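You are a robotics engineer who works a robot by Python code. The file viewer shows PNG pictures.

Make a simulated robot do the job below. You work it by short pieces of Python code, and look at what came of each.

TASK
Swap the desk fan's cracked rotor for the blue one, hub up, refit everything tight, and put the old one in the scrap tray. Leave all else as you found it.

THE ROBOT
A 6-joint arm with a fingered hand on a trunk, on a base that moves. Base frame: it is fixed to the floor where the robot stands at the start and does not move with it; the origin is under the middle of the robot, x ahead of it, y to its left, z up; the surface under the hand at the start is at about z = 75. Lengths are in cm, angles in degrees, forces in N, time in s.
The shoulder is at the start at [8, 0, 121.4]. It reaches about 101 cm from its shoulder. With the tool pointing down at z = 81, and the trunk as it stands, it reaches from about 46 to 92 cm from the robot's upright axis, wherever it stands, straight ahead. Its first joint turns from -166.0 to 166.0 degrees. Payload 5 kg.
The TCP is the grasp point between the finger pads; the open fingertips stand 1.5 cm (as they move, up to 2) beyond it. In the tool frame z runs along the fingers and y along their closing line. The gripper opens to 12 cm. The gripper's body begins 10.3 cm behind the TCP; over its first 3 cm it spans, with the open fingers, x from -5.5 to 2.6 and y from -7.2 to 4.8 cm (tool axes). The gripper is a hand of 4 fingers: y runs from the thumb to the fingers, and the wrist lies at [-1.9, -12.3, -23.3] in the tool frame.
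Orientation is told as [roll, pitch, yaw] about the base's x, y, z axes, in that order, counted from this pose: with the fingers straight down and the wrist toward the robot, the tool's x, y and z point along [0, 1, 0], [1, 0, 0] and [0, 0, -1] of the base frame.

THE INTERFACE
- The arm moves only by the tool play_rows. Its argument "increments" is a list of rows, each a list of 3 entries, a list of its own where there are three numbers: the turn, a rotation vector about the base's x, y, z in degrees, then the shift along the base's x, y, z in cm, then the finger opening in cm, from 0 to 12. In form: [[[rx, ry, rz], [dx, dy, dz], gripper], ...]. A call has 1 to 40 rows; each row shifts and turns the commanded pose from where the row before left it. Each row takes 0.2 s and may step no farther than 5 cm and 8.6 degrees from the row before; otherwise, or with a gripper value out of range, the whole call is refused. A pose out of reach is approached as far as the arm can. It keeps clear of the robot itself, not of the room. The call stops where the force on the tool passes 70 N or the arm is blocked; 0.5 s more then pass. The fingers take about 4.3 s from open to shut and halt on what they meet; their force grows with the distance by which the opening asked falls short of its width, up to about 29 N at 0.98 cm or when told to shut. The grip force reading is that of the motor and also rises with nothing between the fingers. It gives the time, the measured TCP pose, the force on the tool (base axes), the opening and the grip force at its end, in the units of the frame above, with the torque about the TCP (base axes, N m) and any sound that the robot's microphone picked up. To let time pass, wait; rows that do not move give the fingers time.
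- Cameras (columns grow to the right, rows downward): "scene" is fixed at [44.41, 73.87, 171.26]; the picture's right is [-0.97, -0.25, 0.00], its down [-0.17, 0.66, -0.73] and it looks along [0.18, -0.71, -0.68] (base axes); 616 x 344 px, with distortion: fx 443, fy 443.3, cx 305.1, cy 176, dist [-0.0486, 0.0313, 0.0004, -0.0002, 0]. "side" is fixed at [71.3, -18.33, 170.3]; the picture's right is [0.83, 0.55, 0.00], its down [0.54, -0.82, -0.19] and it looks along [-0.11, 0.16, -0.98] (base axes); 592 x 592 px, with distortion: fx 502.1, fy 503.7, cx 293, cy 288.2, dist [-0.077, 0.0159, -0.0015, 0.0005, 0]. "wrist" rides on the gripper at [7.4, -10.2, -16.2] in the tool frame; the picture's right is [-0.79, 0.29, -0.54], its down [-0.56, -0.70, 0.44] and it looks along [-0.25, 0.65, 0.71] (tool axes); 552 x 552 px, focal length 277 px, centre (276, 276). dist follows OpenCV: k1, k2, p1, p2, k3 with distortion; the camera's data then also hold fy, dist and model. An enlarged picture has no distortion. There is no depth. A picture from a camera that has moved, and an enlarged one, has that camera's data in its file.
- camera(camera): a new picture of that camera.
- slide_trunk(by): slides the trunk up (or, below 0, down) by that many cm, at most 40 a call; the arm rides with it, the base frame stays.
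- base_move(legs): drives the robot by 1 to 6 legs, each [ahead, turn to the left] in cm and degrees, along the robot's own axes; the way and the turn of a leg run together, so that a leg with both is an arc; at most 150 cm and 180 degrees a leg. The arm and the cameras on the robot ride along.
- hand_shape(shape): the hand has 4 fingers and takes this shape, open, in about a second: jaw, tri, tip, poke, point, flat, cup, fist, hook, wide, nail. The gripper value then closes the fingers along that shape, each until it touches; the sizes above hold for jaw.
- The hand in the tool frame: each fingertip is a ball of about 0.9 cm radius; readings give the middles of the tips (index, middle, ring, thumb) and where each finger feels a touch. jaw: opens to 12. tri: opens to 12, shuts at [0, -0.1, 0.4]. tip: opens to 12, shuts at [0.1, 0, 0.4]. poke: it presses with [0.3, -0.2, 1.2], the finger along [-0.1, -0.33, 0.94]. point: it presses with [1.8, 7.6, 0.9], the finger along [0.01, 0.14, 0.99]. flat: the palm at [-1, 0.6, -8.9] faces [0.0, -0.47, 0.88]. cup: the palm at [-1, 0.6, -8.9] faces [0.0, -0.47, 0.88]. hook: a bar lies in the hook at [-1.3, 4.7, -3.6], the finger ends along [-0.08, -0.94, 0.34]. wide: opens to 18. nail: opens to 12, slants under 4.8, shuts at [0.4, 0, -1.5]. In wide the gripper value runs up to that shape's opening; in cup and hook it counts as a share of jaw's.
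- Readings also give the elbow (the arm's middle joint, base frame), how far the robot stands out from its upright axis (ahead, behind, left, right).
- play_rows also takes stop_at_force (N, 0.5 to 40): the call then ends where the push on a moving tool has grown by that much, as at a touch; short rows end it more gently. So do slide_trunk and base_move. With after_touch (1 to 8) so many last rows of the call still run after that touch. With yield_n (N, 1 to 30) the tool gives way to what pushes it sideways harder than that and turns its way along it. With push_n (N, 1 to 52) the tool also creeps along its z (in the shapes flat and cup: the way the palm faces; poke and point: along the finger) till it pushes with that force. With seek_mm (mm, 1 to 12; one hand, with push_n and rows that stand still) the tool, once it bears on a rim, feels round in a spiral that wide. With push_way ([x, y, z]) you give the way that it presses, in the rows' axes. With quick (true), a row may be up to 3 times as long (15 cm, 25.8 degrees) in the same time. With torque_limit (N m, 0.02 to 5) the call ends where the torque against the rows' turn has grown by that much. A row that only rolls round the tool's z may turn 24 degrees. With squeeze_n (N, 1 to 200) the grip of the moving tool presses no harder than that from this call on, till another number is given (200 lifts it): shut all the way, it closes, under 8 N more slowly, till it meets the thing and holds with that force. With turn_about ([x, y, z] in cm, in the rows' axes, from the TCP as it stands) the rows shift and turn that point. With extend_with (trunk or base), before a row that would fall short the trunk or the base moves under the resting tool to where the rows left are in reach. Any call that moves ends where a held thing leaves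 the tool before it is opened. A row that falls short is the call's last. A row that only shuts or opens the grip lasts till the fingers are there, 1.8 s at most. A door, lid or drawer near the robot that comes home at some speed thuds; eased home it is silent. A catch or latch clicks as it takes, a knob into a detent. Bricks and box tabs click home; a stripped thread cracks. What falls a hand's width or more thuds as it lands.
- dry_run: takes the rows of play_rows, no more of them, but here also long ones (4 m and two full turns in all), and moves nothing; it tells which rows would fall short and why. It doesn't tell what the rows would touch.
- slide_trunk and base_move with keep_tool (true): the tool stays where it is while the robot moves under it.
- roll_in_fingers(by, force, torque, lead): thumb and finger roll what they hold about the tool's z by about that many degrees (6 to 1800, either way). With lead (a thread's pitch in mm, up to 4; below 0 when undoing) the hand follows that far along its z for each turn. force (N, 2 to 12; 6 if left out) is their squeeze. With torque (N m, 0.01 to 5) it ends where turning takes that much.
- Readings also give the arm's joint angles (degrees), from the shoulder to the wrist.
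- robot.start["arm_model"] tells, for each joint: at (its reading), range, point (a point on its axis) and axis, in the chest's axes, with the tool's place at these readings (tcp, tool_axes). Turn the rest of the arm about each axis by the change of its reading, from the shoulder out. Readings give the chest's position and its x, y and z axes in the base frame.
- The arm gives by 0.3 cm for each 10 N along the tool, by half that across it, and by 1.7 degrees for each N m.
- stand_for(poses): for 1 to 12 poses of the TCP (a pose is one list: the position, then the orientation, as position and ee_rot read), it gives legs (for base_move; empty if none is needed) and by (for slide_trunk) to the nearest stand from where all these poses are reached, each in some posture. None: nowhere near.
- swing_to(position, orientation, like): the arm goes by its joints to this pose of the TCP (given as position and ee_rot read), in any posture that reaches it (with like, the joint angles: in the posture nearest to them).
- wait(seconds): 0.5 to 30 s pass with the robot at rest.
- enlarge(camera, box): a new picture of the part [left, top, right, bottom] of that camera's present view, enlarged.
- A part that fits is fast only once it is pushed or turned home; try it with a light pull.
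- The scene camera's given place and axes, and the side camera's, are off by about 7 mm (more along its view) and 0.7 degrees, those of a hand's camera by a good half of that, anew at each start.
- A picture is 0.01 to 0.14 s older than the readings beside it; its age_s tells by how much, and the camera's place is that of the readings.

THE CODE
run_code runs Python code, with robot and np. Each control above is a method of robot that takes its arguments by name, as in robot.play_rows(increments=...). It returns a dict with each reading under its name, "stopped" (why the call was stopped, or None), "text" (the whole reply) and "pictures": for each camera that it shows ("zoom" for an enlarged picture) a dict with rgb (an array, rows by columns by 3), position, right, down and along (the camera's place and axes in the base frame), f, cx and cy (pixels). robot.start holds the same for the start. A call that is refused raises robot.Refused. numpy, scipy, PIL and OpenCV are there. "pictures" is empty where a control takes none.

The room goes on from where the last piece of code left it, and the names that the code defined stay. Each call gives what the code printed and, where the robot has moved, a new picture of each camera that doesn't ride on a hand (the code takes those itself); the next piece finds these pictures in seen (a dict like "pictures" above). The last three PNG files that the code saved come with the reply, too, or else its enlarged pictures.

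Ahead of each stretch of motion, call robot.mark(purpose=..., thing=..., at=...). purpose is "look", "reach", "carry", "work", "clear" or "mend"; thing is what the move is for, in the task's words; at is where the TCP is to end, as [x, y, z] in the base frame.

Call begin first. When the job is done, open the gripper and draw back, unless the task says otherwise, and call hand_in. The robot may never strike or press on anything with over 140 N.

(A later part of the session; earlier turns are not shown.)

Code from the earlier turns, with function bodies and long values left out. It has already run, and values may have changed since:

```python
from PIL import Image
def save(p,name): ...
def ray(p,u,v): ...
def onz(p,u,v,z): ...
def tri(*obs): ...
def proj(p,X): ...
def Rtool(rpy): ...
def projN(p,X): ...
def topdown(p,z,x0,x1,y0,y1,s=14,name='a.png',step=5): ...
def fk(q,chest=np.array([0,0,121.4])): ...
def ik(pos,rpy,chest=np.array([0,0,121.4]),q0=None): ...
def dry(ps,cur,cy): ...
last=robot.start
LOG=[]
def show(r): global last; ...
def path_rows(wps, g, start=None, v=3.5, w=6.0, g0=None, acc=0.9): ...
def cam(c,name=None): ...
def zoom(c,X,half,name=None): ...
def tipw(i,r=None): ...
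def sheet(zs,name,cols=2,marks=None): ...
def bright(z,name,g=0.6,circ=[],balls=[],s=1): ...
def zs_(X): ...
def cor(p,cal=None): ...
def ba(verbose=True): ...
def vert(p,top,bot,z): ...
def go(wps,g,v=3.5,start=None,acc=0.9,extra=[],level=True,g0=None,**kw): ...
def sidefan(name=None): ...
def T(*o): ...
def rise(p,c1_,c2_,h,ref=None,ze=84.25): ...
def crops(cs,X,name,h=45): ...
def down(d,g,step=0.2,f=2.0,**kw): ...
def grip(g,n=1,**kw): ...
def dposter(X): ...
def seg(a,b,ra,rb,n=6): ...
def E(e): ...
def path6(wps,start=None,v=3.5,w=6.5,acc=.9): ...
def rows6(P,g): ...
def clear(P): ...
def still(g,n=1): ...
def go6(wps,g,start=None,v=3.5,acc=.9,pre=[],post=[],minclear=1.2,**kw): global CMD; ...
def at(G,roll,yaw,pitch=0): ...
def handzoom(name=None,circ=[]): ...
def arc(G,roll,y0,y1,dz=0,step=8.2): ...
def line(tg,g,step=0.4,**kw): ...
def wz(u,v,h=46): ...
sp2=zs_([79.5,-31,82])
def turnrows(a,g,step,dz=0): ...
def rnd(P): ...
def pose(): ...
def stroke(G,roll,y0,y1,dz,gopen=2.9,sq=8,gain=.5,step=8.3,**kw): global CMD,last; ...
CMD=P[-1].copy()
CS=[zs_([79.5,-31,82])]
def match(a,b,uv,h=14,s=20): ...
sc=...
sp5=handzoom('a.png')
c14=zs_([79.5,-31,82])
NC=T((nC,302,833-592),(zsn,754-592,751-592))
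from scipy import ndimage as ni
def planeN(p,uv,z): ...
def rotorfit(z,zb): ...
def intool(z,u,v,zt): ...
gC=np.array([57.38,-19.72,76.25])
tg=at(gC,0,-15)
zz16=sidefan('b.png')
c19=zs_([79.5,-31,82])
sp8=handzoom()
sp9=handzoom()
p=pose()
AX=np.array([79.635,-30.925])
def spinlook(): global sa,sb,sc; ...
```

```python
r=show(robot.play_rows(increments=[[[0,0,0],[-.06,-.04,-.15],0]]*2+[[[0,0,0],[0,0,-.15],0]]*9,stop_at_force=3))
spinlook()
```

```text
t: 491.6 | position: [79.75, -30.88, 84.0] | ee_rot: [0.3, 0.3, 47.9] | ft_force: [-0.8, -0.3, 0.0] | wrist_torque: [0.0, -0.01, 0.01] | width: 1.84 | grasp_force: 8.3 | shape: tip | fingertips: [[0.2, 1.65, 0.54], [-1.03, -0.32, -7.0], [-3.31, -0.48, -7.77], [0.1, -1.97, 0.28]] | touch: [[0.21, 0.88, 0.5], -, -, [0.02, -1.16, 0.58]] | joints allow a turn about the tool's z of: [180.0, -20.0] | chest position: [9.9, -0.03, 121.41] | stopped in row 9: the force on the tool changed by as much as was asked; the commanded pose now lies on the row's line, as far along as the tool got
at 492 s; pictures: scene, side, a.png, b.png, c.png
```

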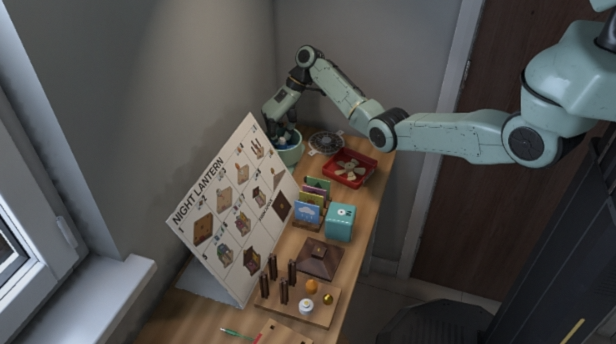

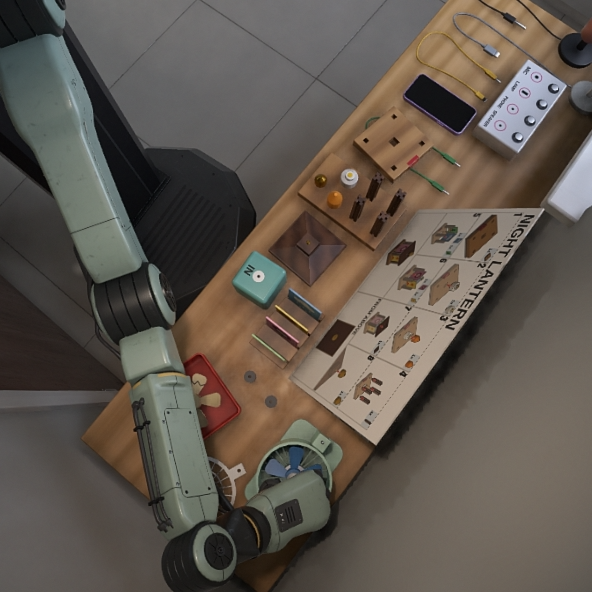

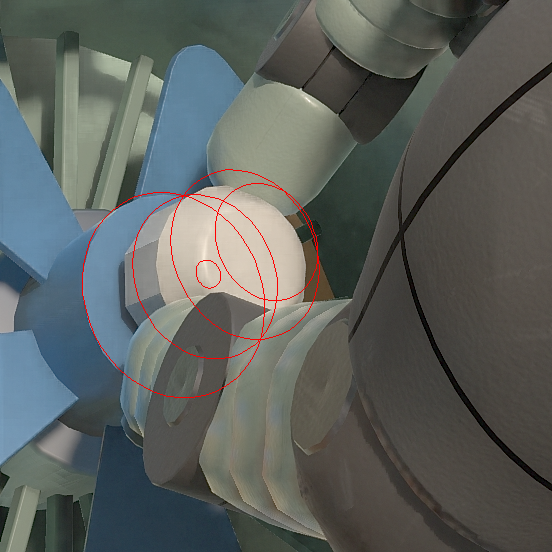

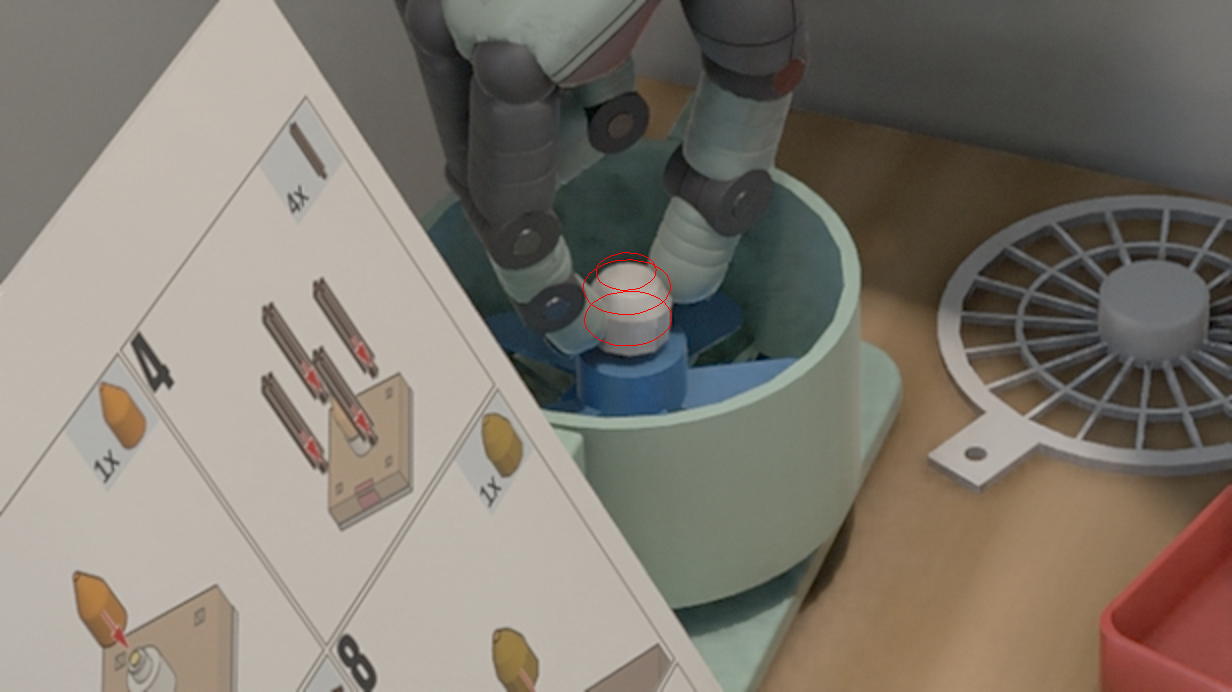

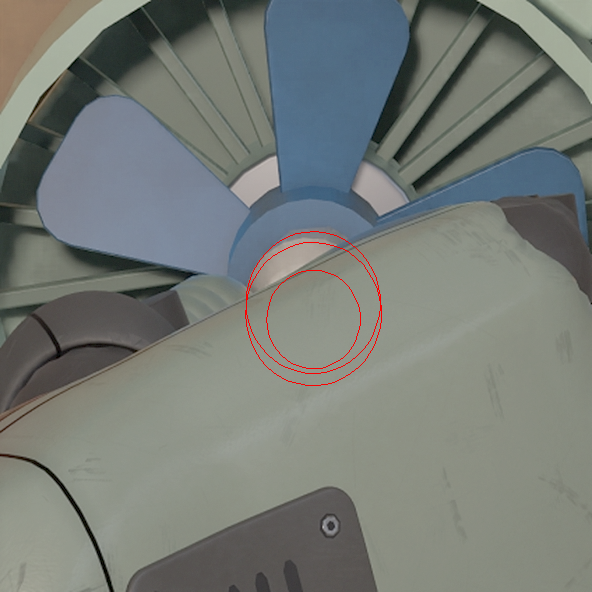

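```python
robot.mark(purpose='work',thing="rotor's spinner nut",at=[79.65,-30.92,83.25])
r=show(robot.play_rows(increments=[[[0,0,0],[0,0,-.14],0]]*2+turnrows(-90,0,7.5,dz=0),turn_about=[-.14,-.08,0],torque_limit=0.15))
s11=handzoom('a.png');CT=[CS[-2],sb,zs_([79.5,-31,82])];crops(CT,[79.55,-31,82.5],'b.png')
```

```text
t: 494.8 | position: [79.73, -31.12, 83.94] | ee_rot: [0.4, 0.1, -42.4] | ft_force: [0.4, 1.7, 3.0] | wrist_torque: [0.05, 0.08, 0.03] | width: 1.87 | grasp_force: 8.2 | shape: tip | fingertips: [[0.2, 1.65, 0.54], [-1.03, -0.32, -7.0], [-3.31, -0.48, -7.77], [0.1, -1.97, 0.28]] | touch: [[0.24, 0.92, 0.51], -, -, [0.13, -1.31, 0.64]] | joints allow a turn about the tool's z of: [90.0, -110.0] | chest position: [9.92, 0.13, 121.46]
at 495 s; pictures: scene, side, a.png, b.png
```

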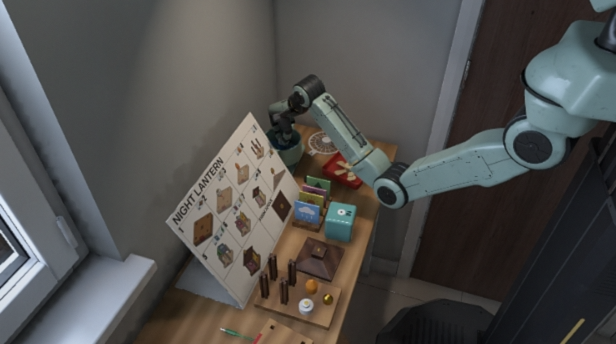

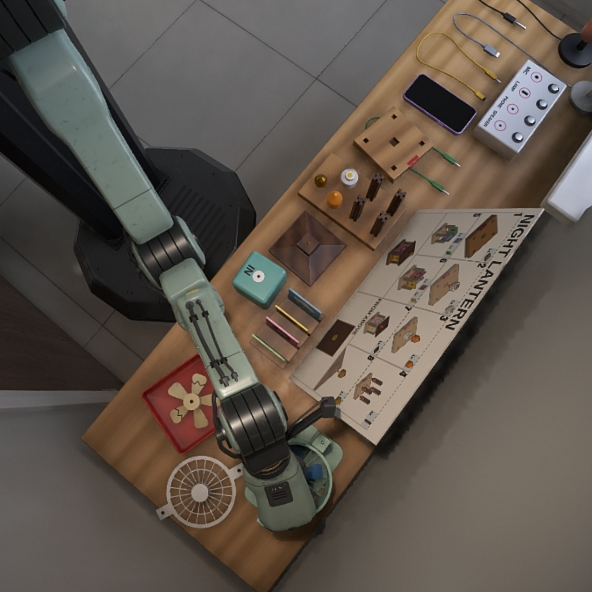

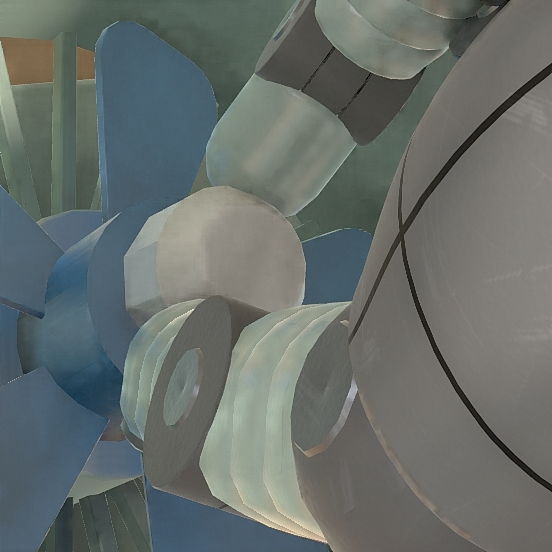

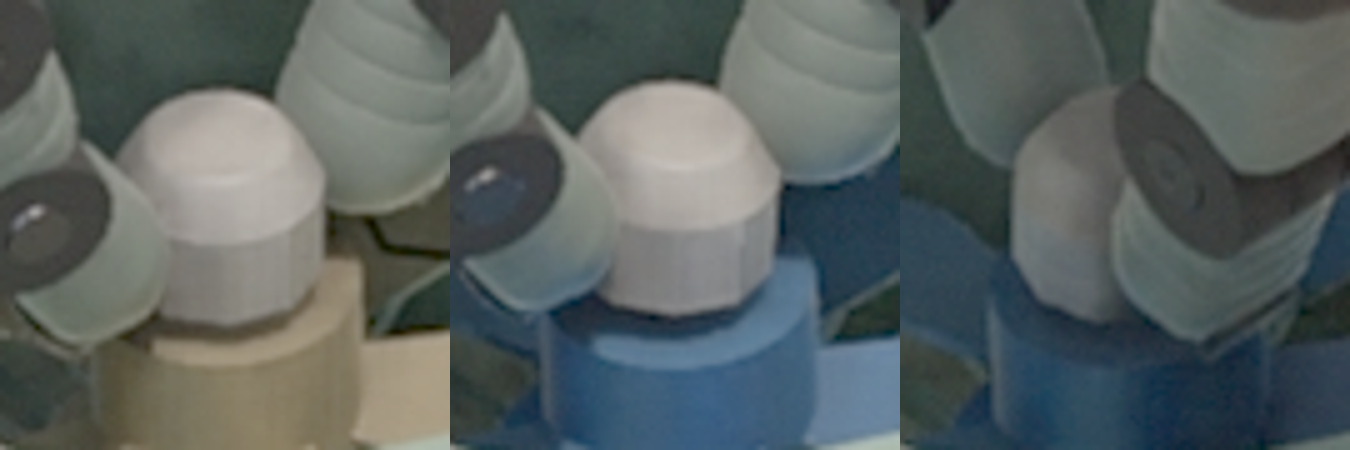

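```python
def stroke2(G,roll,y0,y1,dz,gopen=2.9,sq=8,gain=.5,step=8.3,look=None,**kw):
    global CMD,last
    err=pose()-CMD;err[:3]*=gain;err[3:5]*=.3
    Pb=arc(G,roll,CMD[5]+err[5],y0,step=8.2);d=CMD+err-Pb[0]
    Pb=Pb+np.linspace(1,0,len(Pb))[:,None]*d
    Pf=arc(G,roll,y0,y1,0,step=step);Pf[1:,2]+=dz*np.minimum(1,np.arange(1,len(Pf))/2)
    assert min(clear(Pb),clear(Pf))>1.4
    r0=robot.play_rows(increments=still(gopen)+rows6(rnd(Pb),gopen)+still(0),squeeze_n=sq);last=r0
    if r0['stopped'] or r0['width']<1.2: show(r0);CMD=pose();return r0
    if look: look()
    r=robot.play_rows(increments=rows6(rnd(Pf),0),**kw)
    CMD=Pf[-1].copy();last=r;LOG.append(r)
    if r['stopped']:
        CMD=at(np.array(G)+[0,0,dz],roll,r['ee_rot'][2])
    print(r['t'],r0['position'],r0['ft_force'],'->',r['position'],r['ee_rot'],r['ft_force'],r['wrist_torque'],r['width'],r['grasp_force'],r['stopped'],[l for l in r['text'].split('\n') if 'sound' in l or 'hear' in l])
    return r
CMD=pose()-[0,0,.1,0,0,0]
GS=np.array([79.68,-30.93,83.12]);CT=[CS[-2]]
for i in range(4):
    r=stroke2(GS,0,48,-42,-0.12,look=lambda:CT.append(zs_([79.5,-31,82])),torque_limit=0.12);GS[2]-=.02
    if r['stopped'] or r['width']<1.3: break
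crops(CT[:2]+CT[-2:],[79.55,-31,82.5],'b.png');handzoom('a.png')
```

```text
502.7 [79.61, -30.87, 83.35] [1.3, 0.9, 0.3] -> [79.56, -30.9, 83.24] [0.1, -0.1, -42.1] [2.8, 0.6, -0.8] [0.0, -0.03, 0.03] 1.59 7.7 None []
510.8 [79.66, -30.98, 83.32] [1.6, 0.3, 0.2] -> [79.64, -31.06, 83.41] [-0.1, 0.2, -41.6] [2.2, -0.4, -0.3] [-0.05, -0.01, 0.0] 1.61 8.1 None []
519.2 [79.68, -30.98, 83.49] [-0.4, -0.4, 0.1] -> [79.63, -30.95, 83.29] [-0.2, -0.1, -41.9] [-0.1, -1.6, 1.0] [-0.04, -0.02, 0.06] 1.99 8.3 None []
526.7 [79.76, -30.93, 83.44] [1.3, 1.7, -0.1] -> [79.53, -31.08, 83.36] [0.3, -0.1, -42.3] [0.1, -1.1, 0.1] [-0.03, -0.01, 0.03] 1.71 7.8 None []
at 527 s; pictures: scene, side, b.png, a.png
```

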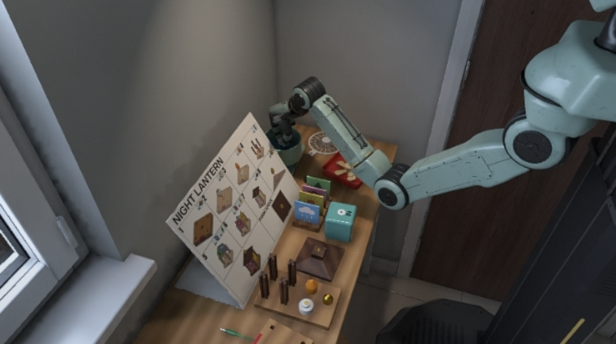

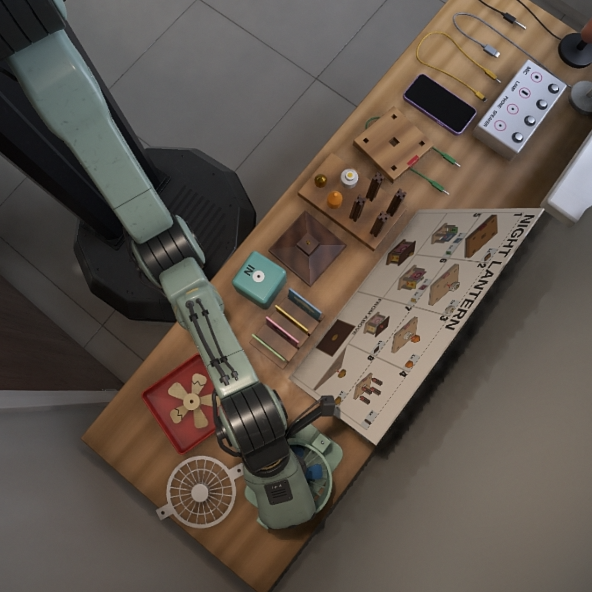

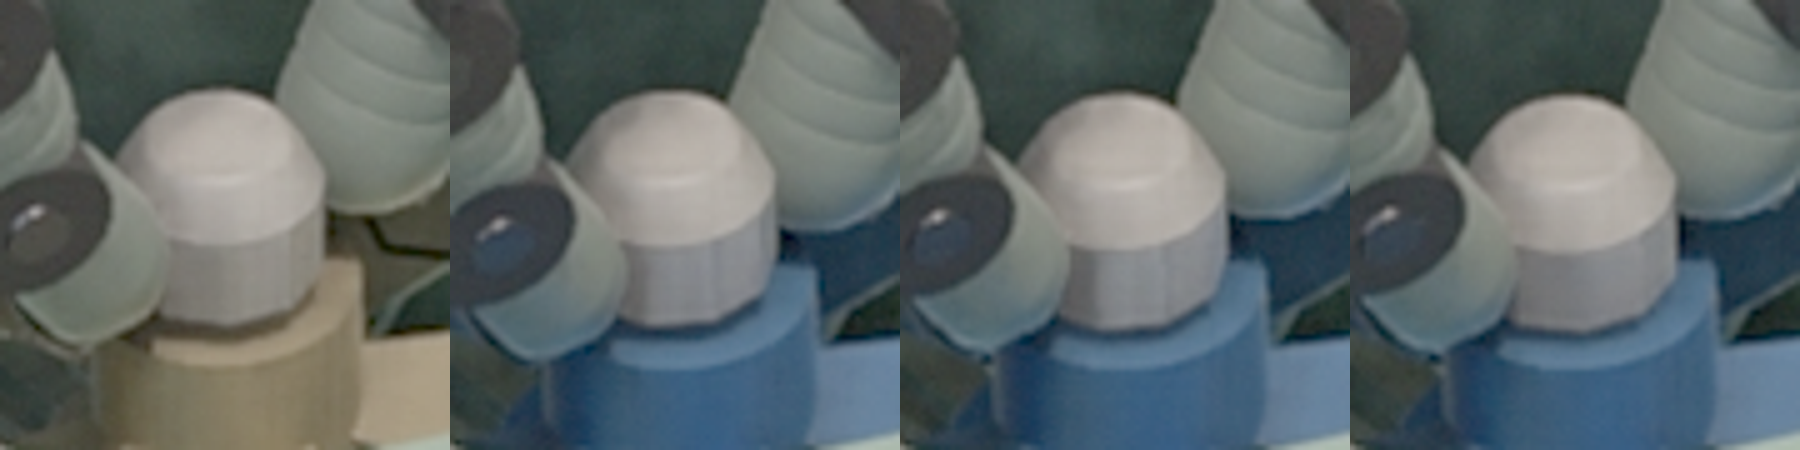

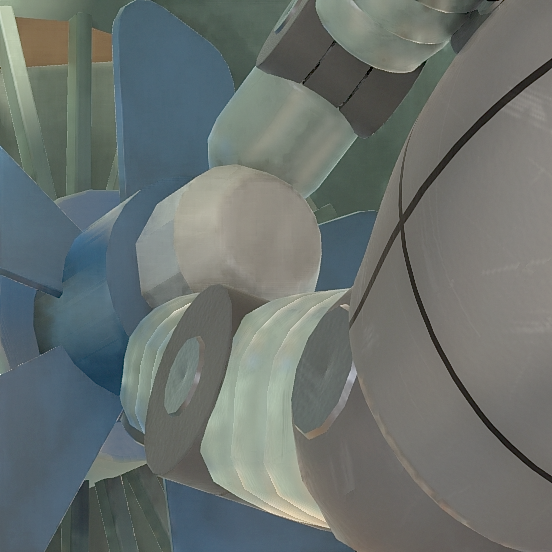

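```python
for i in range(10):
    r=stroke2(GS,0,48,-42,-0.06,look=lambda:CT.append(zs_([79.5,-31,82])),torque_limit=0.11);GS[2]=max(82.88,GS[2]-.025)
    if r['stopped'] or r['width']<1.3 or r['wrist_torque'][2]>0.1: break
print(i)
crops(CT[:2]+CT[-2:],[79.55,-31,82.5],'b.png');s12=handzoom('a.png')
```

```text
534.4 [79.86, -30.81, 83.36] [1.5, 0.2, 0.8] -> [79.72, -31.0, 83.29] [-0.1, 0.0, -42.2] [-0.9, -2.7, -0.2] [-0.01, -0.02, -0.01] 1.67 7.9 None []
542.4 [79.74, -30.88, 83.31] [0.9, -1.4, 0.4] -> [79.75, -30.89, 83.36] [-0.1, 0.1, -41.8] [-0.3, -2.0, -1.3] [0.01, 0.0, 0.03] 1.87 8.7 None []
550.0 [79.8, -30.86, 83.41] [1.7, 0.8, 0.1] -> [79.71, -30.94, 83.35] [0.0, 0.0, -42.1] [1.4, -1.2, 0.2] [-0.03, -0.01, 0.03] 1.66 8.0 None []
557.7 [79.77, -30.89, 83.41] [-0.2, 0.6, 0.3] -> [79.73, -30.94, 83.37] [0.0, 0.1, -41.8] [1.7, 1.3, -0.2] [0.01, -0.02, -0.02] 1.87 7.9 None []
565.8 [79.57, -30.88, 83.44] [1.5, 1.0, 0.8] -> [79.53, -30.89, 83.39] [0.0, 0.0, -42.1] [4.2, -0.6, 0.2] [0.01, 0.02, 0.02] 1.67 8.7 None []
574.1 [79.75, -30.93, 83.46] [0.8, -1.0, -0.2] -> [79.74, -30.91, 83.43] [-0.1, 0.5, -41.8] [-2.3, 1.3, 1.8] [0.04, 0.01, 0.02] 1.81 8.5 None []
581.7 [79.64, -31.03, 83.02] [-0.1, -0.5, -0.7] -> [79.64, -31.01, 83.1] [0.1, 0.1, -41.9] [-1.0, 2.3, -0.1] [0.0, -0.02, 0.03] 1.94 7.8 None []
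589.5 [79.65, -30.8, 83.22] [1.8, 1.0, -0.1] -> [79.68, -30.83, 83.22] [0.0, 0.0, -42.1] [3.7, 1.6, 0.5] [0.02, -0.02, 0.09] 1.56 8.2 None []
597.9 [79.63, -31.06, 83.24] [1.6, -0.7, 0.3] -> [79.12, -31.45, 83.19] [0.1, 0.0, -42.4] [-4.1, -3.0, 0.0] [0.0, -0.01, 0.07] 1.8 7.9 stopped in row 11: the torque grew by the amount asked; the commanded pose is now the measured one []
8
at 598 s; pictures: scene, side, b.png, a.png
```

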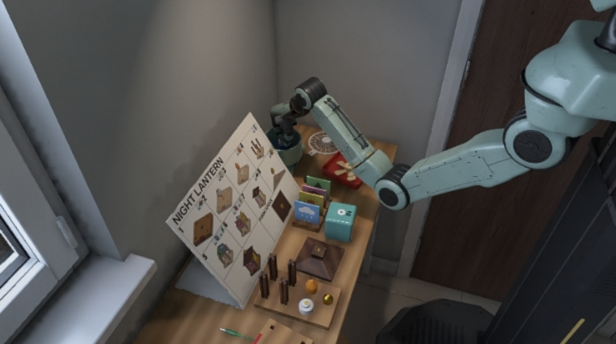

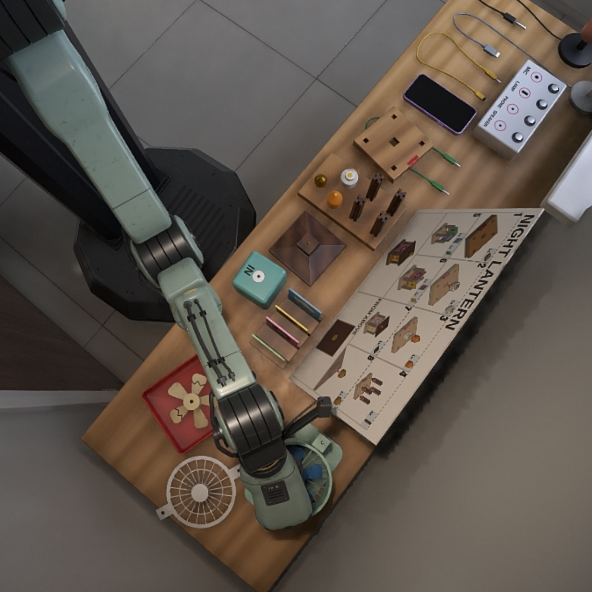

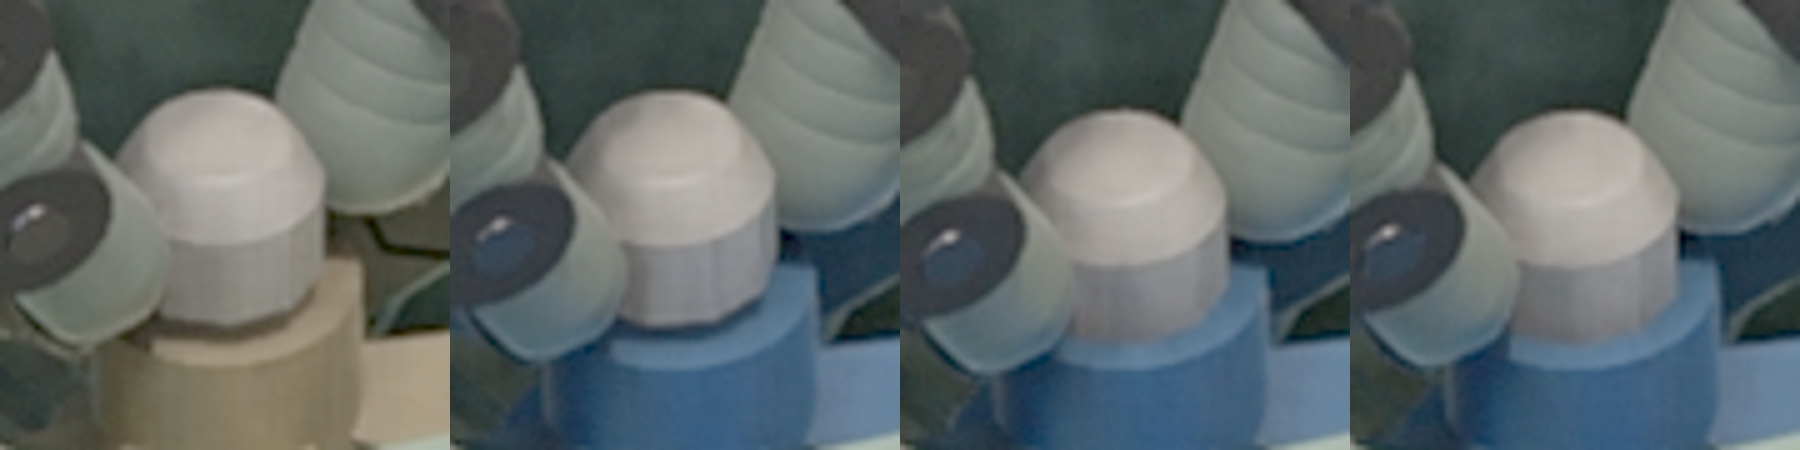

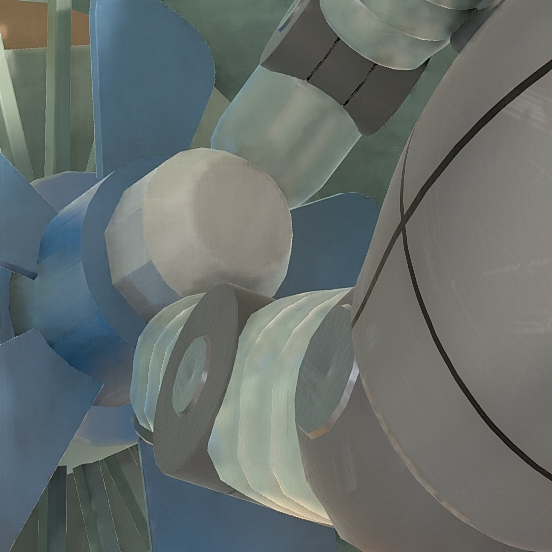

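```python
GS=np.array([79.66,-30.93,82.88])
s=pose();P=np.vstack([s,np.linspace(at(GS,0,-41),at(GS,0,20),9)])
show(robot.play_rows(increments=still(3.6)+rows6(rnd(P),3.2)+still(0),squeeze_n=14))
s13=handzoom();ct1=zs_([79.5,-31,82])
r=show(robot.play_rows(increments=turnrows(-30,0,3)+still(0,2),torque_limit=0.22))
s14=handzoom();ct2=zs_([79.5,-31,82]);zz17=sidefan('c.png')
bright(s13,'a.png');bright(s14,'b.png');print(match(zz16,zz17,(440,146),h=22))
```

```text
t: 603.6 | position: [79.99, -30.8, 83.22] | ee_rot: [0.1, -0.3, 19.9] | ft_force: [-1.0, -0.5, -0.1] | wrist_torque: [0.02, -0.01, -0.04] | width: 1.66 | grasp_force: 14.2 | shape: tip | fingertips: [[0.17, 1.3, 0.5], [-1.09, -0.38, -6.2], [-3.27, -0.85, -7.07], [0.02, -2.3, 0.29]] | touch: [[0.24, 0.69, 0.38], -, -, [0.03, -1.55, 0.23]] | joints allow a turn about the tool's z of: [160.0, -40.0] | chest position: [9.96, 0.01, 121.38]
t: 607.7 | position: [79.97, -30.61, 83.04] | ee_rot: [-0.1, -0.2, -9.4] | ft_force: [2.6, 4.6, -0.7] | mean force: [2.11, 2.37, -0.04] | wrist_torque: [0.0, -0.04, -0.01] | width: 1.43 | grasp_force: 13.2 | shape: tip | fingertips: [[0.25, 1.18, 0.5], [-1.1, -0.33, -6.83], [-3.3, -0.5, -7.77], [0.72, -1.79, 0.29]] | touch: [[0.0, 0.56, 0.3], -, -, [0.28, -1.19, 0.19]] | joints allow a turn about the tool's z of: [130.0, -80.0] | chest position: [10.02, 0.06, 121.42]
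(array([438.19, 147.44]), np.float32(0.9406641))
at 608 s; pictures: scene, side, c.png, a.png, b.png
```

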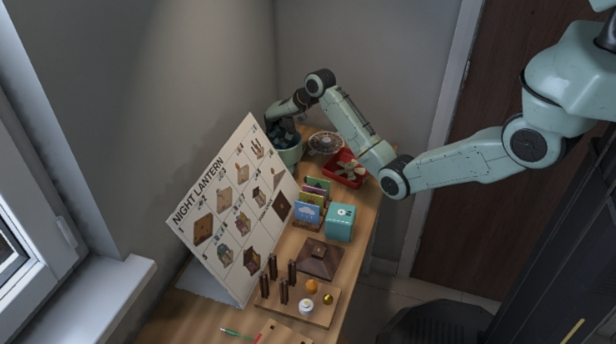

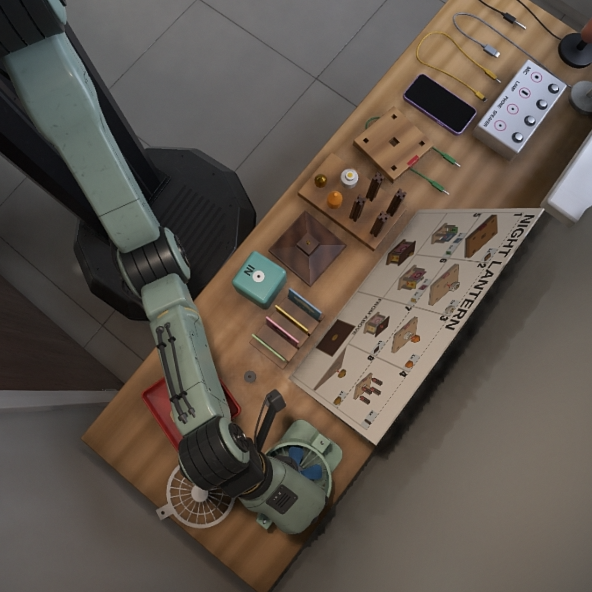

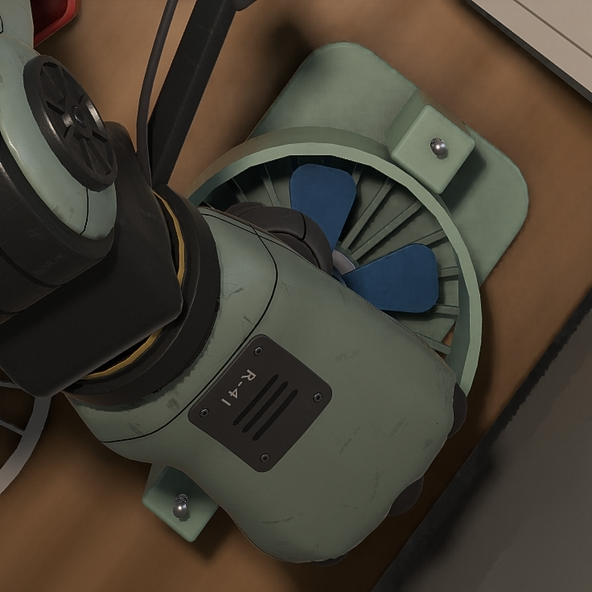

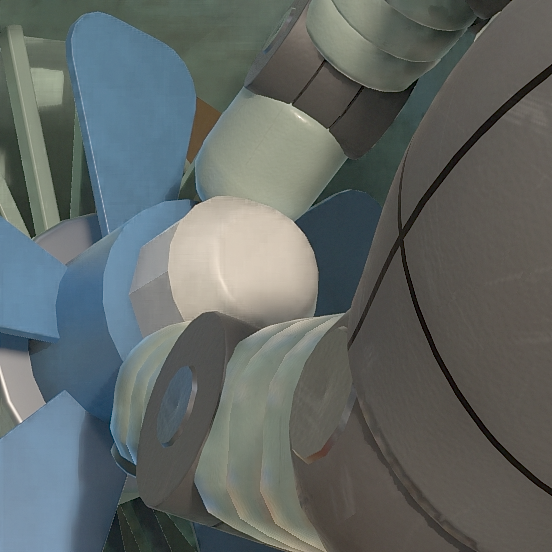

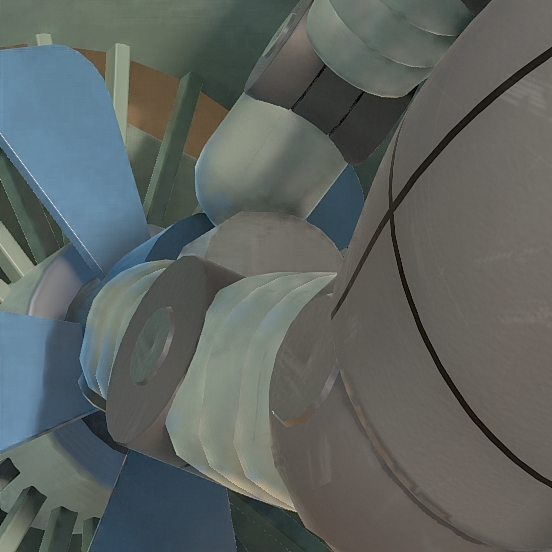

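```python
keys=set()
for q in LOG: keys|=set(q.keys())
print(keys)
print(LOG[-3]['text']);print(LOG[-1]['text'])
def topedge(c):
    # sub-pixel rows of spinner top, hub front edge and housing rim in a scene zoom
    g=c['rgb'].astype(float).sum(-1);col=g[:,310:319].mean(1);d=np.gradient(ni.gaussian_filter1d(col,.7))
    def pk(a,b,s):
        i=a+np.argmax(s*d[a:b]);y=s*d[i-1:i+2];return round(i+.5*(y[0]-y[2])/(y[0]-2*y[1]+y[2]),2)
    t,h,rm=pk(112,132,1),pk(172,182,-1),pk(192,199,1);return t,h,rm,round(rm-t,2)
print('orig',topedge(sp2))
print('undo',[topedge(c)[3] for c in CS[:-1]])
print('redo',[topedge(c)[3] for c in CT[1:]+[ct1,ct2]])
crops([sp2,CT[-1],ct1,ct2],[79.55,-31,82.5],'b.png')
```

```text
{'mean force', 'text', 'position', 'wrist_torque', 'fingers rolled', 't', 'chest position', 'stands out', 'pictures', 'stopped', "joints allow a turn about the tool's z of", 'stopped in row 11', 'stopped in row 13', 'grasp_force', 'robot x, y, heading', 'strokes', 'shape', 'elbow', 'trunk travel left (down, up)', 'width', 'fingertips', 'stopped in row 8', 'stopped in row 9', 'stopped in row 7', 'stopped in row 6', 'joint angles', 'touch', 'ft_force', 'ee_rot', 'stopped in row 10', 'chest axes'}
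t: 597.9
position: [79.12, -31.45, 83.19]
ee_rot: [0.1, 0.0, -42.4]
ft_force: [-4.1, -3.0, 0.0]
wrist_torque: [0.0, -0.01, 0.07]
width: 1.8
grasp_force: 7.9
shape: tip
fingertips: [[0.12, 1.67, 0.54], [-1.11, -0.21, -6.89], [-3.23, -0.43, -7.84], [0.05, -1.84, 0.24]]
touch: [[0.46, 1.08, 0.57], -, -, [0.34, -1.23, 0.22]]
joint angles: [25.7, 34.8, 0.0, 90.0, -9.9, -88.9, 13.7]
elbow: [42.07, -11.65, 90.05]
joints allow a turn about the tool's z of: [100.0, -110.0]
trunk travel left (down, up): [-49.3, 34.7]
robot x, y, heading: [9.55, -0.13, -0.3]
stands out: [74.5, 29.6, 33.8, 38.4]
chest position: [9.91, -0.01, 121.39]
chest axes: [[1.0, 0.0, 0.0003], [0.0, 1.0, 0.0004], [-0.0003, -0.0004, 1.0]]
stopped in row 11: the torque grew by the amount asked; the commanded pose is now the measured one
t: 607.7
position: [79.97, -30.61, 83.04]
ee_rot: [-0.1, -0.2, -9.4]
ft_force: [2.6, 4.6, -0.7]
mean force: [2.11, 2.37, -0.04]
wrist_torque: [0.0, -0.04, -0.01]
width: 1.43
grasp_force: 13.2
shape: tip
fingertips: [[0.25, 1.18, 0.5], [-1.1, -0.33, -6.83], [-3.3, -0.5, -7.77], [0.72, -1.79, 0.29]]
touch: [[0.0, 0.56, 0.3], -, -, [0.28, -1.19, 0.19]]
joint angles: [31.6, 36.8, 0.0, 86.1, 13.0, -87.8, -18.4]
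elbow: [41.23, -14.21, 91.08]
joints allow a turn about the tool's z of: [130.0, -80.0]
trunk travel left (down, up): [-49.3, 34.7]
robot x, y, heading: [9.56, -0.13, -0.3]
stands out: [75.2, 29.6, 33.8, 36.7]
chest position: [10.02, 0.06, 121.42]
chest axes: [[1.0, 0.0004, -0.0006], [-0.0004, 1.0, -0.0003], [0.0006, 0.0003, 1.0]]
orig (np.float64(124.15), np.float64(174.35), np.float64(194.88), np.float64(70.73))
undo [np.float64(70.9), np.float64(71.28), np.float64(71.58), np.float64(72.01), np.float64(72.54), np.float64(72.9), np.float64(73.35), np.float64(73.81), np.float64(74.11), np.float64(74.28), np.float64(74.74), np.float64(75.08), np.float64(75.24)]
redo [np.float64(75.05), np.float64(74.8), np.float64(74.38), np.float64(74.1), np.float64(73.77), np.float64(73.34), np.float64(73.03), np.float64(72.71), np.float64(72.26), np.float64(71.98), np.float64(71.55), np.float64(71.18), np.float64(71.0), np.float64(70.92), np.float64(70.66)]
at 608 s; pictures: b.png
```

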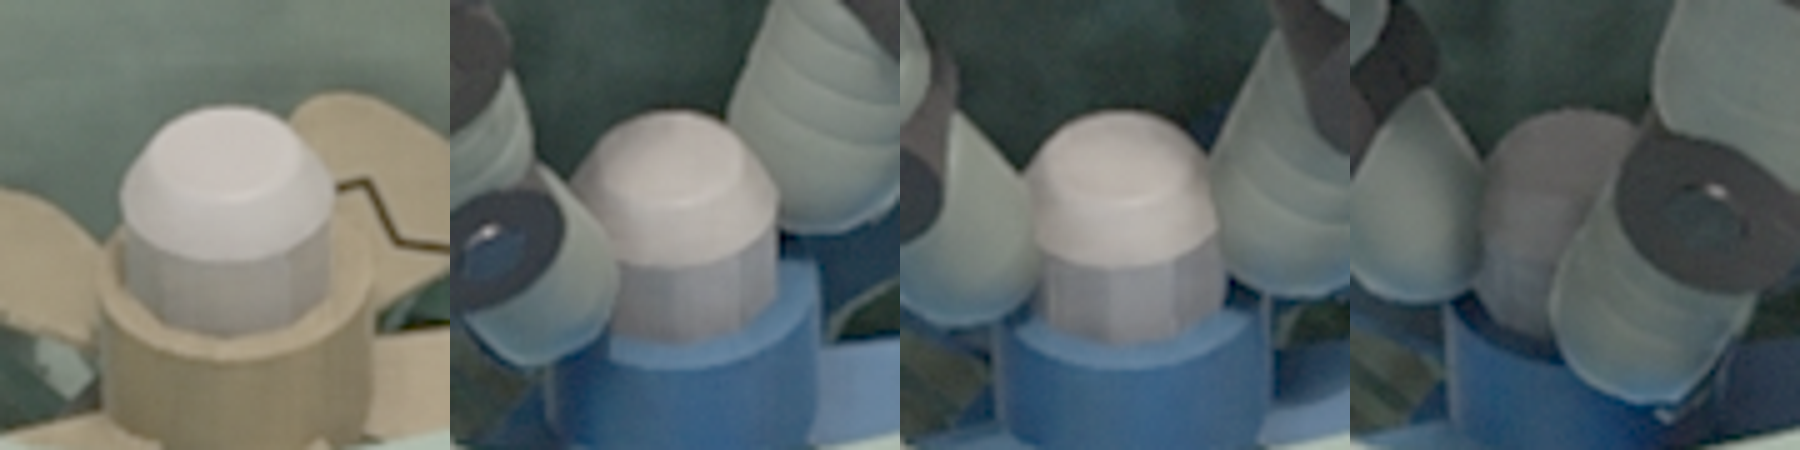

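```python
def fanpose(z):
    out=[]
    for uv in [(441,146),(184,508)]:
        q,sc=match(zz16,z,uv,h=20,s=18);out.append((onz(cor(z),*q,85.24),sc))
    return out
print(fanpose(zz17))
GS=np.array([79.6,-31.02,82.88])
robot.mark(purpose='mend',thing="rotor's spinner nut",at=at(GS,0,20)[:3].tolist())
show(robot.play_rows(increments=still(3.6)))
P=np.linspace(pose(),at(GS,0,20),6);P[1:,:3]=P[-1,:3]
show(robot.play_rows(increments=rows6(rnd(P),3.2)))
s15=handzoom('a.png',[([GS[0],GS[1],83.02],1.17)])
print(intool(s15,247,250,last['position'][2]-83.02))
```

```text
[(array([ 80.04, -23.08,  85.24]), np.float32(0.93737113)), (array([ 79.1 , -38.75,  85.24]), np.float32(0.4719698))]
t: 610.3 | position: [80.0, -30.6, 83.0] | ee_rot: [-0.2, -0.2, -9.5] | ft_force: [0.6, 0.0, -0.2] | mean force: [0.13, 1.3, -0.02] | wrist_torque: [-0.01, 0.0, 0.0] | width: 3.81 | grasp_force: 0.2 | shape: tip | fingertips: [[0.16, 2.63, 0.48], [-1.13, -0.4, -5.63], [-3.27, -0.77, -6.63], [-0.03, -2.84, 0.28]] | joints allow a turn about the tool's z of: [130.0, -80.0] | chest position: [9.86, -0.03, 121.45]
t: 611.7 | position: [79.62, -31.2, 83.5] | ee_rot: [0.2, 0.2, 20.0] | ft_force: [-0.4, 0.0, -0.8] | wrist_torque: [0.02, 0.01, -0.01] | width: 2.75 | grasp_force: 0.1 | shape: tip | fingertips: [[0.07, 2.43, 0.52], [-1.2, -0.45, -5.59], [-3.27, -0.77, -6.63], [-0.02, -2.61, 0.46]] | joints allow a turn about the tool's z of: [160.0, -50.0] | chest position: [9.86, -0.04, 121.45]
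[-0.09  0.28  0.48]
at 612 s; pictures: scene, side, a.png
```

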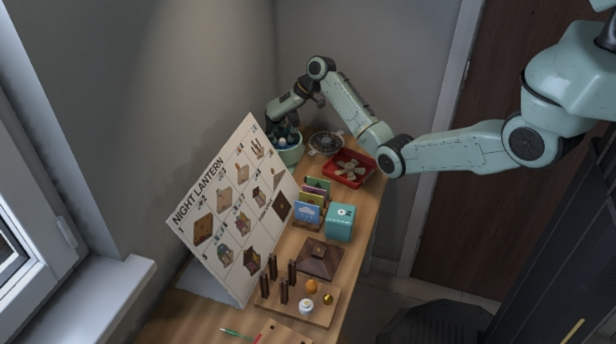

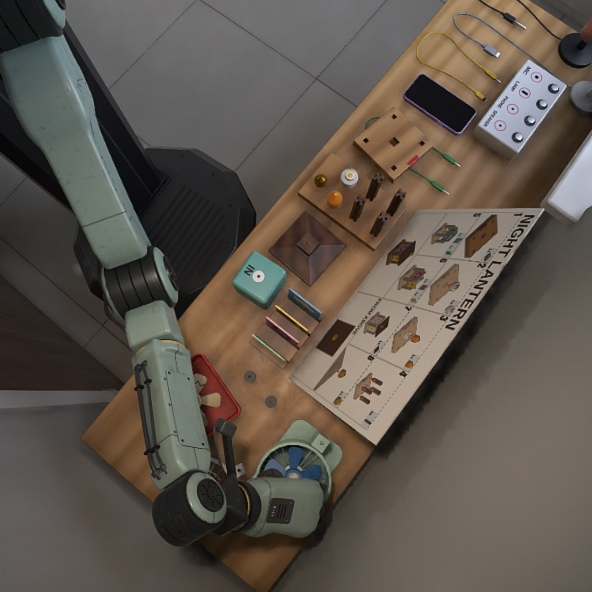

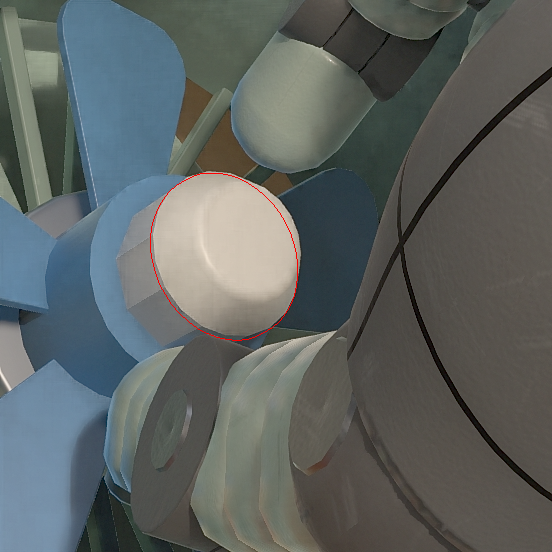

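```python
robot.mark(purpose='work',thing="rotor's spinner nut",at=at(GS,0,-10)[:3].tolist())
show(robot.play_rows(increments=[[[0,0,0],[-.02,.1,-.18],0]]+still(0),squeeze_n=13))
if last['grasp_force']<11: grip(0)
s16=handzoom('a.png')
for i in range(3):
    r=show(robot.play_rows(increments=turnrows(-12,0,3),torque_limit=0.3))
    if r['stopped'] or r['wrist_torque'][2]>0.2: break
s17=handzoom('b.png');ct3=zs_([79.5,-31,82]);print(topedge(ct3))
```

```text
t: 612.5 | position: [79.72, -31.18, 83.45] | ee_rot: [0.3, 0.2, 19.7] | ft_force: [0.2, -0.3, -0.1] | wrist_torque: [0.01, 0.0, -0.03] | width: 1.67 | grasp_force: 13.3 | shape: tip | fingertips: [[0.23, 1.83, 0.48], [-1.2, -0.45, -5.59], [-3.27, -0.77, -6.63], [0.02, -1.92, 0.37]] | touch: [[0.26, 1.14, 0.55], -, -, [0.1, -1.18, 0.43]] | joints allow a turn about the tool's z of: [160.0, -50.0] | chest position: [9.88, -0.03, 121.45]
t: 613.7 | position: [79.65, -31.12, 83.24] | ee_rot: [0.1, 0.5, 7.8] | ft_force: [-0.4, 3.1, 0.7] | wrist_torque: [-0.05, 0.05, 0.13] | width: 1.58 | grasp_force: 12.8 | shape: tip | fingertips: [[0.23, 1.69, 0.56], [-1.17, -0.3, -6.94], [-3.3, -0.57, -7.73], [-0.29, -1.92, 0.28]] | touch: [[0.13, 1.02, 0.37], -, -, [-0.17, -1.13, 0.4]] | joints allow a turn about the tool's z of: [140.0, -60.0] | chest position: [9.86, 0.02, 121.45]
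t: 614.9 | position: [79.56, -31.19, 83.17] | ee_rot: [0.0, 0.3, -4.0] | ft_force: [1.6, -0.2, 0.7] | wrist_torque: [-0.04, 0.01, 0.13] | width: 1.55 | grasp_force: 12.5 | shape: tip | fingertips: [[0.1, 1.75, 0.47], [-1.09, -0.22, -6.86], [-3.3, -0.51, -7.75], [-0.43, -1.8, 0.33]] | touch: [[0.08, 1.18, 0.36], -, -, [-0.18, -1.13, 0.28]] | joints allow a turn about the tool's z of: [130.0, -70.0] | chest position: [9.91, -0.02, 121.45]
t: 616.1 | position: [79.46, -31.4, 83.35] | ee_rot: [0.2, 0.3, -15.9] | ft_force: [-1.4, -3.5, 0.1] | wrist_torque: [0.01, 0.03, 0.15] | width: 1.54 | grasp_force: 12.3 | shape: tip | fingertips: [[0.12, 1.55, 0.45], [-1.09, -0.22, -6.86], [-3.3, -0.51, -7.75], [-0.08, -1.75, 0.29]] | touch: [[0.35, 1.05, 0.41], -, -, [0.16, -1.21, 0.43]] | joints allow a turn about the tool's z of: [120.0, -80.0] | chest position: [9.9, -0.15, 121.27]
(np.float64(126.71), np.float64(177.66), np.float64(197.34), np.float64(70.63))
at 616 s; pictures: scene, side, a.png, b.png
```

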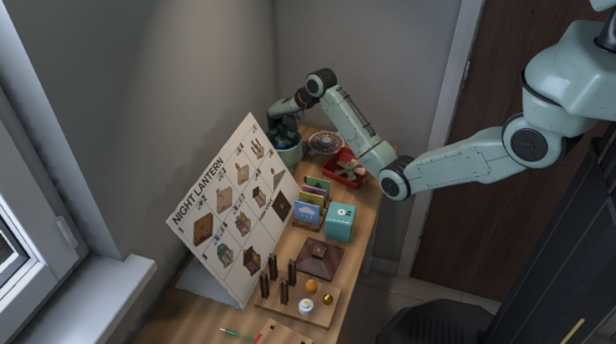

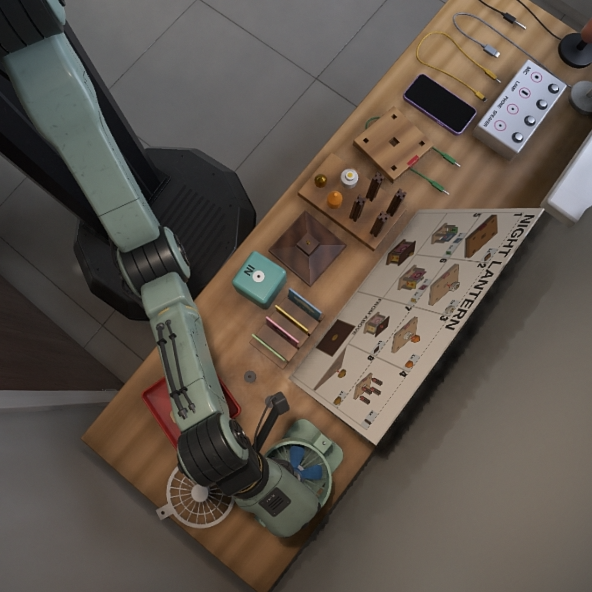

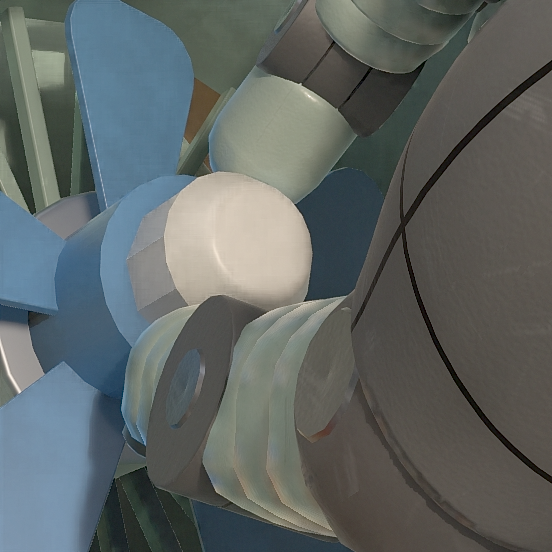

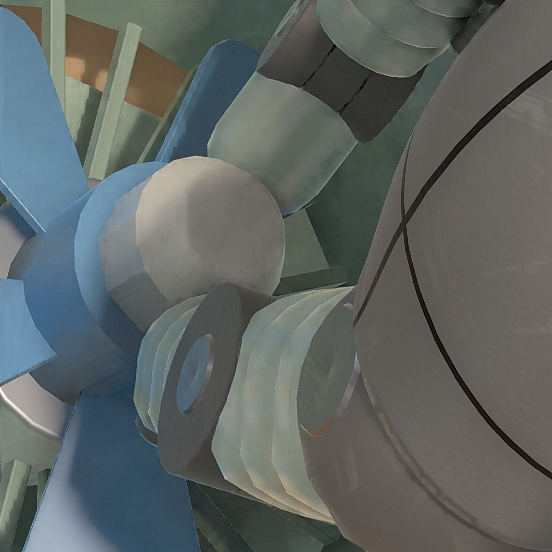

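```python
show(robot.play_rows(increments=still(3.3)))
P=np.linspace(pose(),at(GS-[0,0,.05],0,0),4);P[1:,:3]=P[0,:3]+(P[-1,:3]-P[0,:3])*.85
show(robot.play_rows(increments=rows6(rnd(P),3.3)+still(0),squeeze_n=20))
SS=[handzoom()];CC=[zs_([79.5,-31,82])]
for i in range(2):
    r=show(robot.play_rows(increments=turnrows(-11,0,3),torque_limit=0.3));SS.append(handzoom());CC.append(zs_([79.5,-31,82]))
    if r['stopped'] or r['wrist_torque'][2]>0.2: break
def cropz(zs,box,name,s=2,g=.6):
    Image.fromarray(np.hstack([np.array(Image.fromarray((255*(z['rgb']/255.)**g).astype(np.uint8)).crop(box).resize(((box[2]-box[0])*s,(box[3]-box[1])*s),Image.BICUBIC)) for z in zs])).save(name)
cropz(SS,(50,100,350,400),'a.png');crops([ct3]+CC,[79.55,-31,82.5],'b.png');print([topedge(c)[3] for c in CC])
```

```text
t: 618.2 | position: [79.45, -31.33, 83.28] | ee_rot: [0.3, 0.3, -16.1] | ft_force: [-0.6, -0.1, 0.3] | mean force: [-0.24, -1.04, -0.19] | wrist_torque: [-0.02, -0.02, 0.0] | width: 3.25 | grasp_force: 0.1 | shape: tip | fingertips: [[0.12, 2.6, 0.48], [-1.06, -0.47, -5.92], [-3.36, -0.82, -6.64], [0.0, -2.74, 0.41]] | joints allow a turn about the tool's z of: [120.0, -80.0] | chest position: [9.91, -0.02, 121.49]
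t: 620.8 | position: [79.81, -30.85, 83.21] | ee_rot: [0.0, 0.0, -0.1] | ft_force: [-1.5, 1.1, 0.5] | wrist_torque: [0.01, 0.04, 0.0] | width: 1.54 | grasp_force: 19.9 | shape: tip | fingertips: [[0.27, 1.41, 0.55], [-1.11, -0.45, -6.43], [-3.27, -0.81, -7.32], [0.02, -2.12, 0.33]] | touch: [[0.12, 0.95, 0.36], -, -, [-0.09, -1.4, 0.33]] | joints allow a turn about the tool's z of: [140.0, -70.0] | chest position: [9.93, -0.03, 121.49]
t: 622.1 | position: [79.8, -30.77, 83.18] | ee_rot: [-0.1, 0.0, -11.1] | ft_force: [0.1, 2.2, 0.8] | wrist_torque: [0.02, -0.01, 0.1] | width: 1.5 | grasp_force: 19.8 | shape: tip | fingertips: [[0.27, 1.41, 0.55], [-1.08, -0.26, -7.01], [-3.36, -0.58, -7.76], [-0.24, -2.14, 0.34]] | touch: [[0.05, 0.81, 0.47], -, -, [-0.2, -1.43, 0.23]] | joints allow a turn about the tool's z of: [130.0, -80.0] | chest position: [9.94, -0.0, 121.49]
t: 624.2 | position: [79.59, -30.95, 83.16] | ee_rot: [0.2, 0.1, -21.8] | ft_force: [-0.8, -0.1, -1.7] | wrist_torque: [0.01, -0.01, 0.17] | width: 1.37 | grasp_force: 20.0 | shape: tip | fingertips: [[0.27, 1.41, 0.55], [-1.1, -0.32, -6.9], [-3.36, -0.58, -7.76], [-0.11, -2.08, 0.3]] | touch: [[0.18, 0.88, 0.43], -, -, [-0.09, -1.48, 0.33]] | joints allow a turn about the tool's z of: [120.0, -90.0] | chest position: [10.07, -0.06, 121.35]
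[np.float64(70.8), np.float64(70.76), np.float64(71.04)]
at 624 s; pictures: scene, side, a.png, b.png
```

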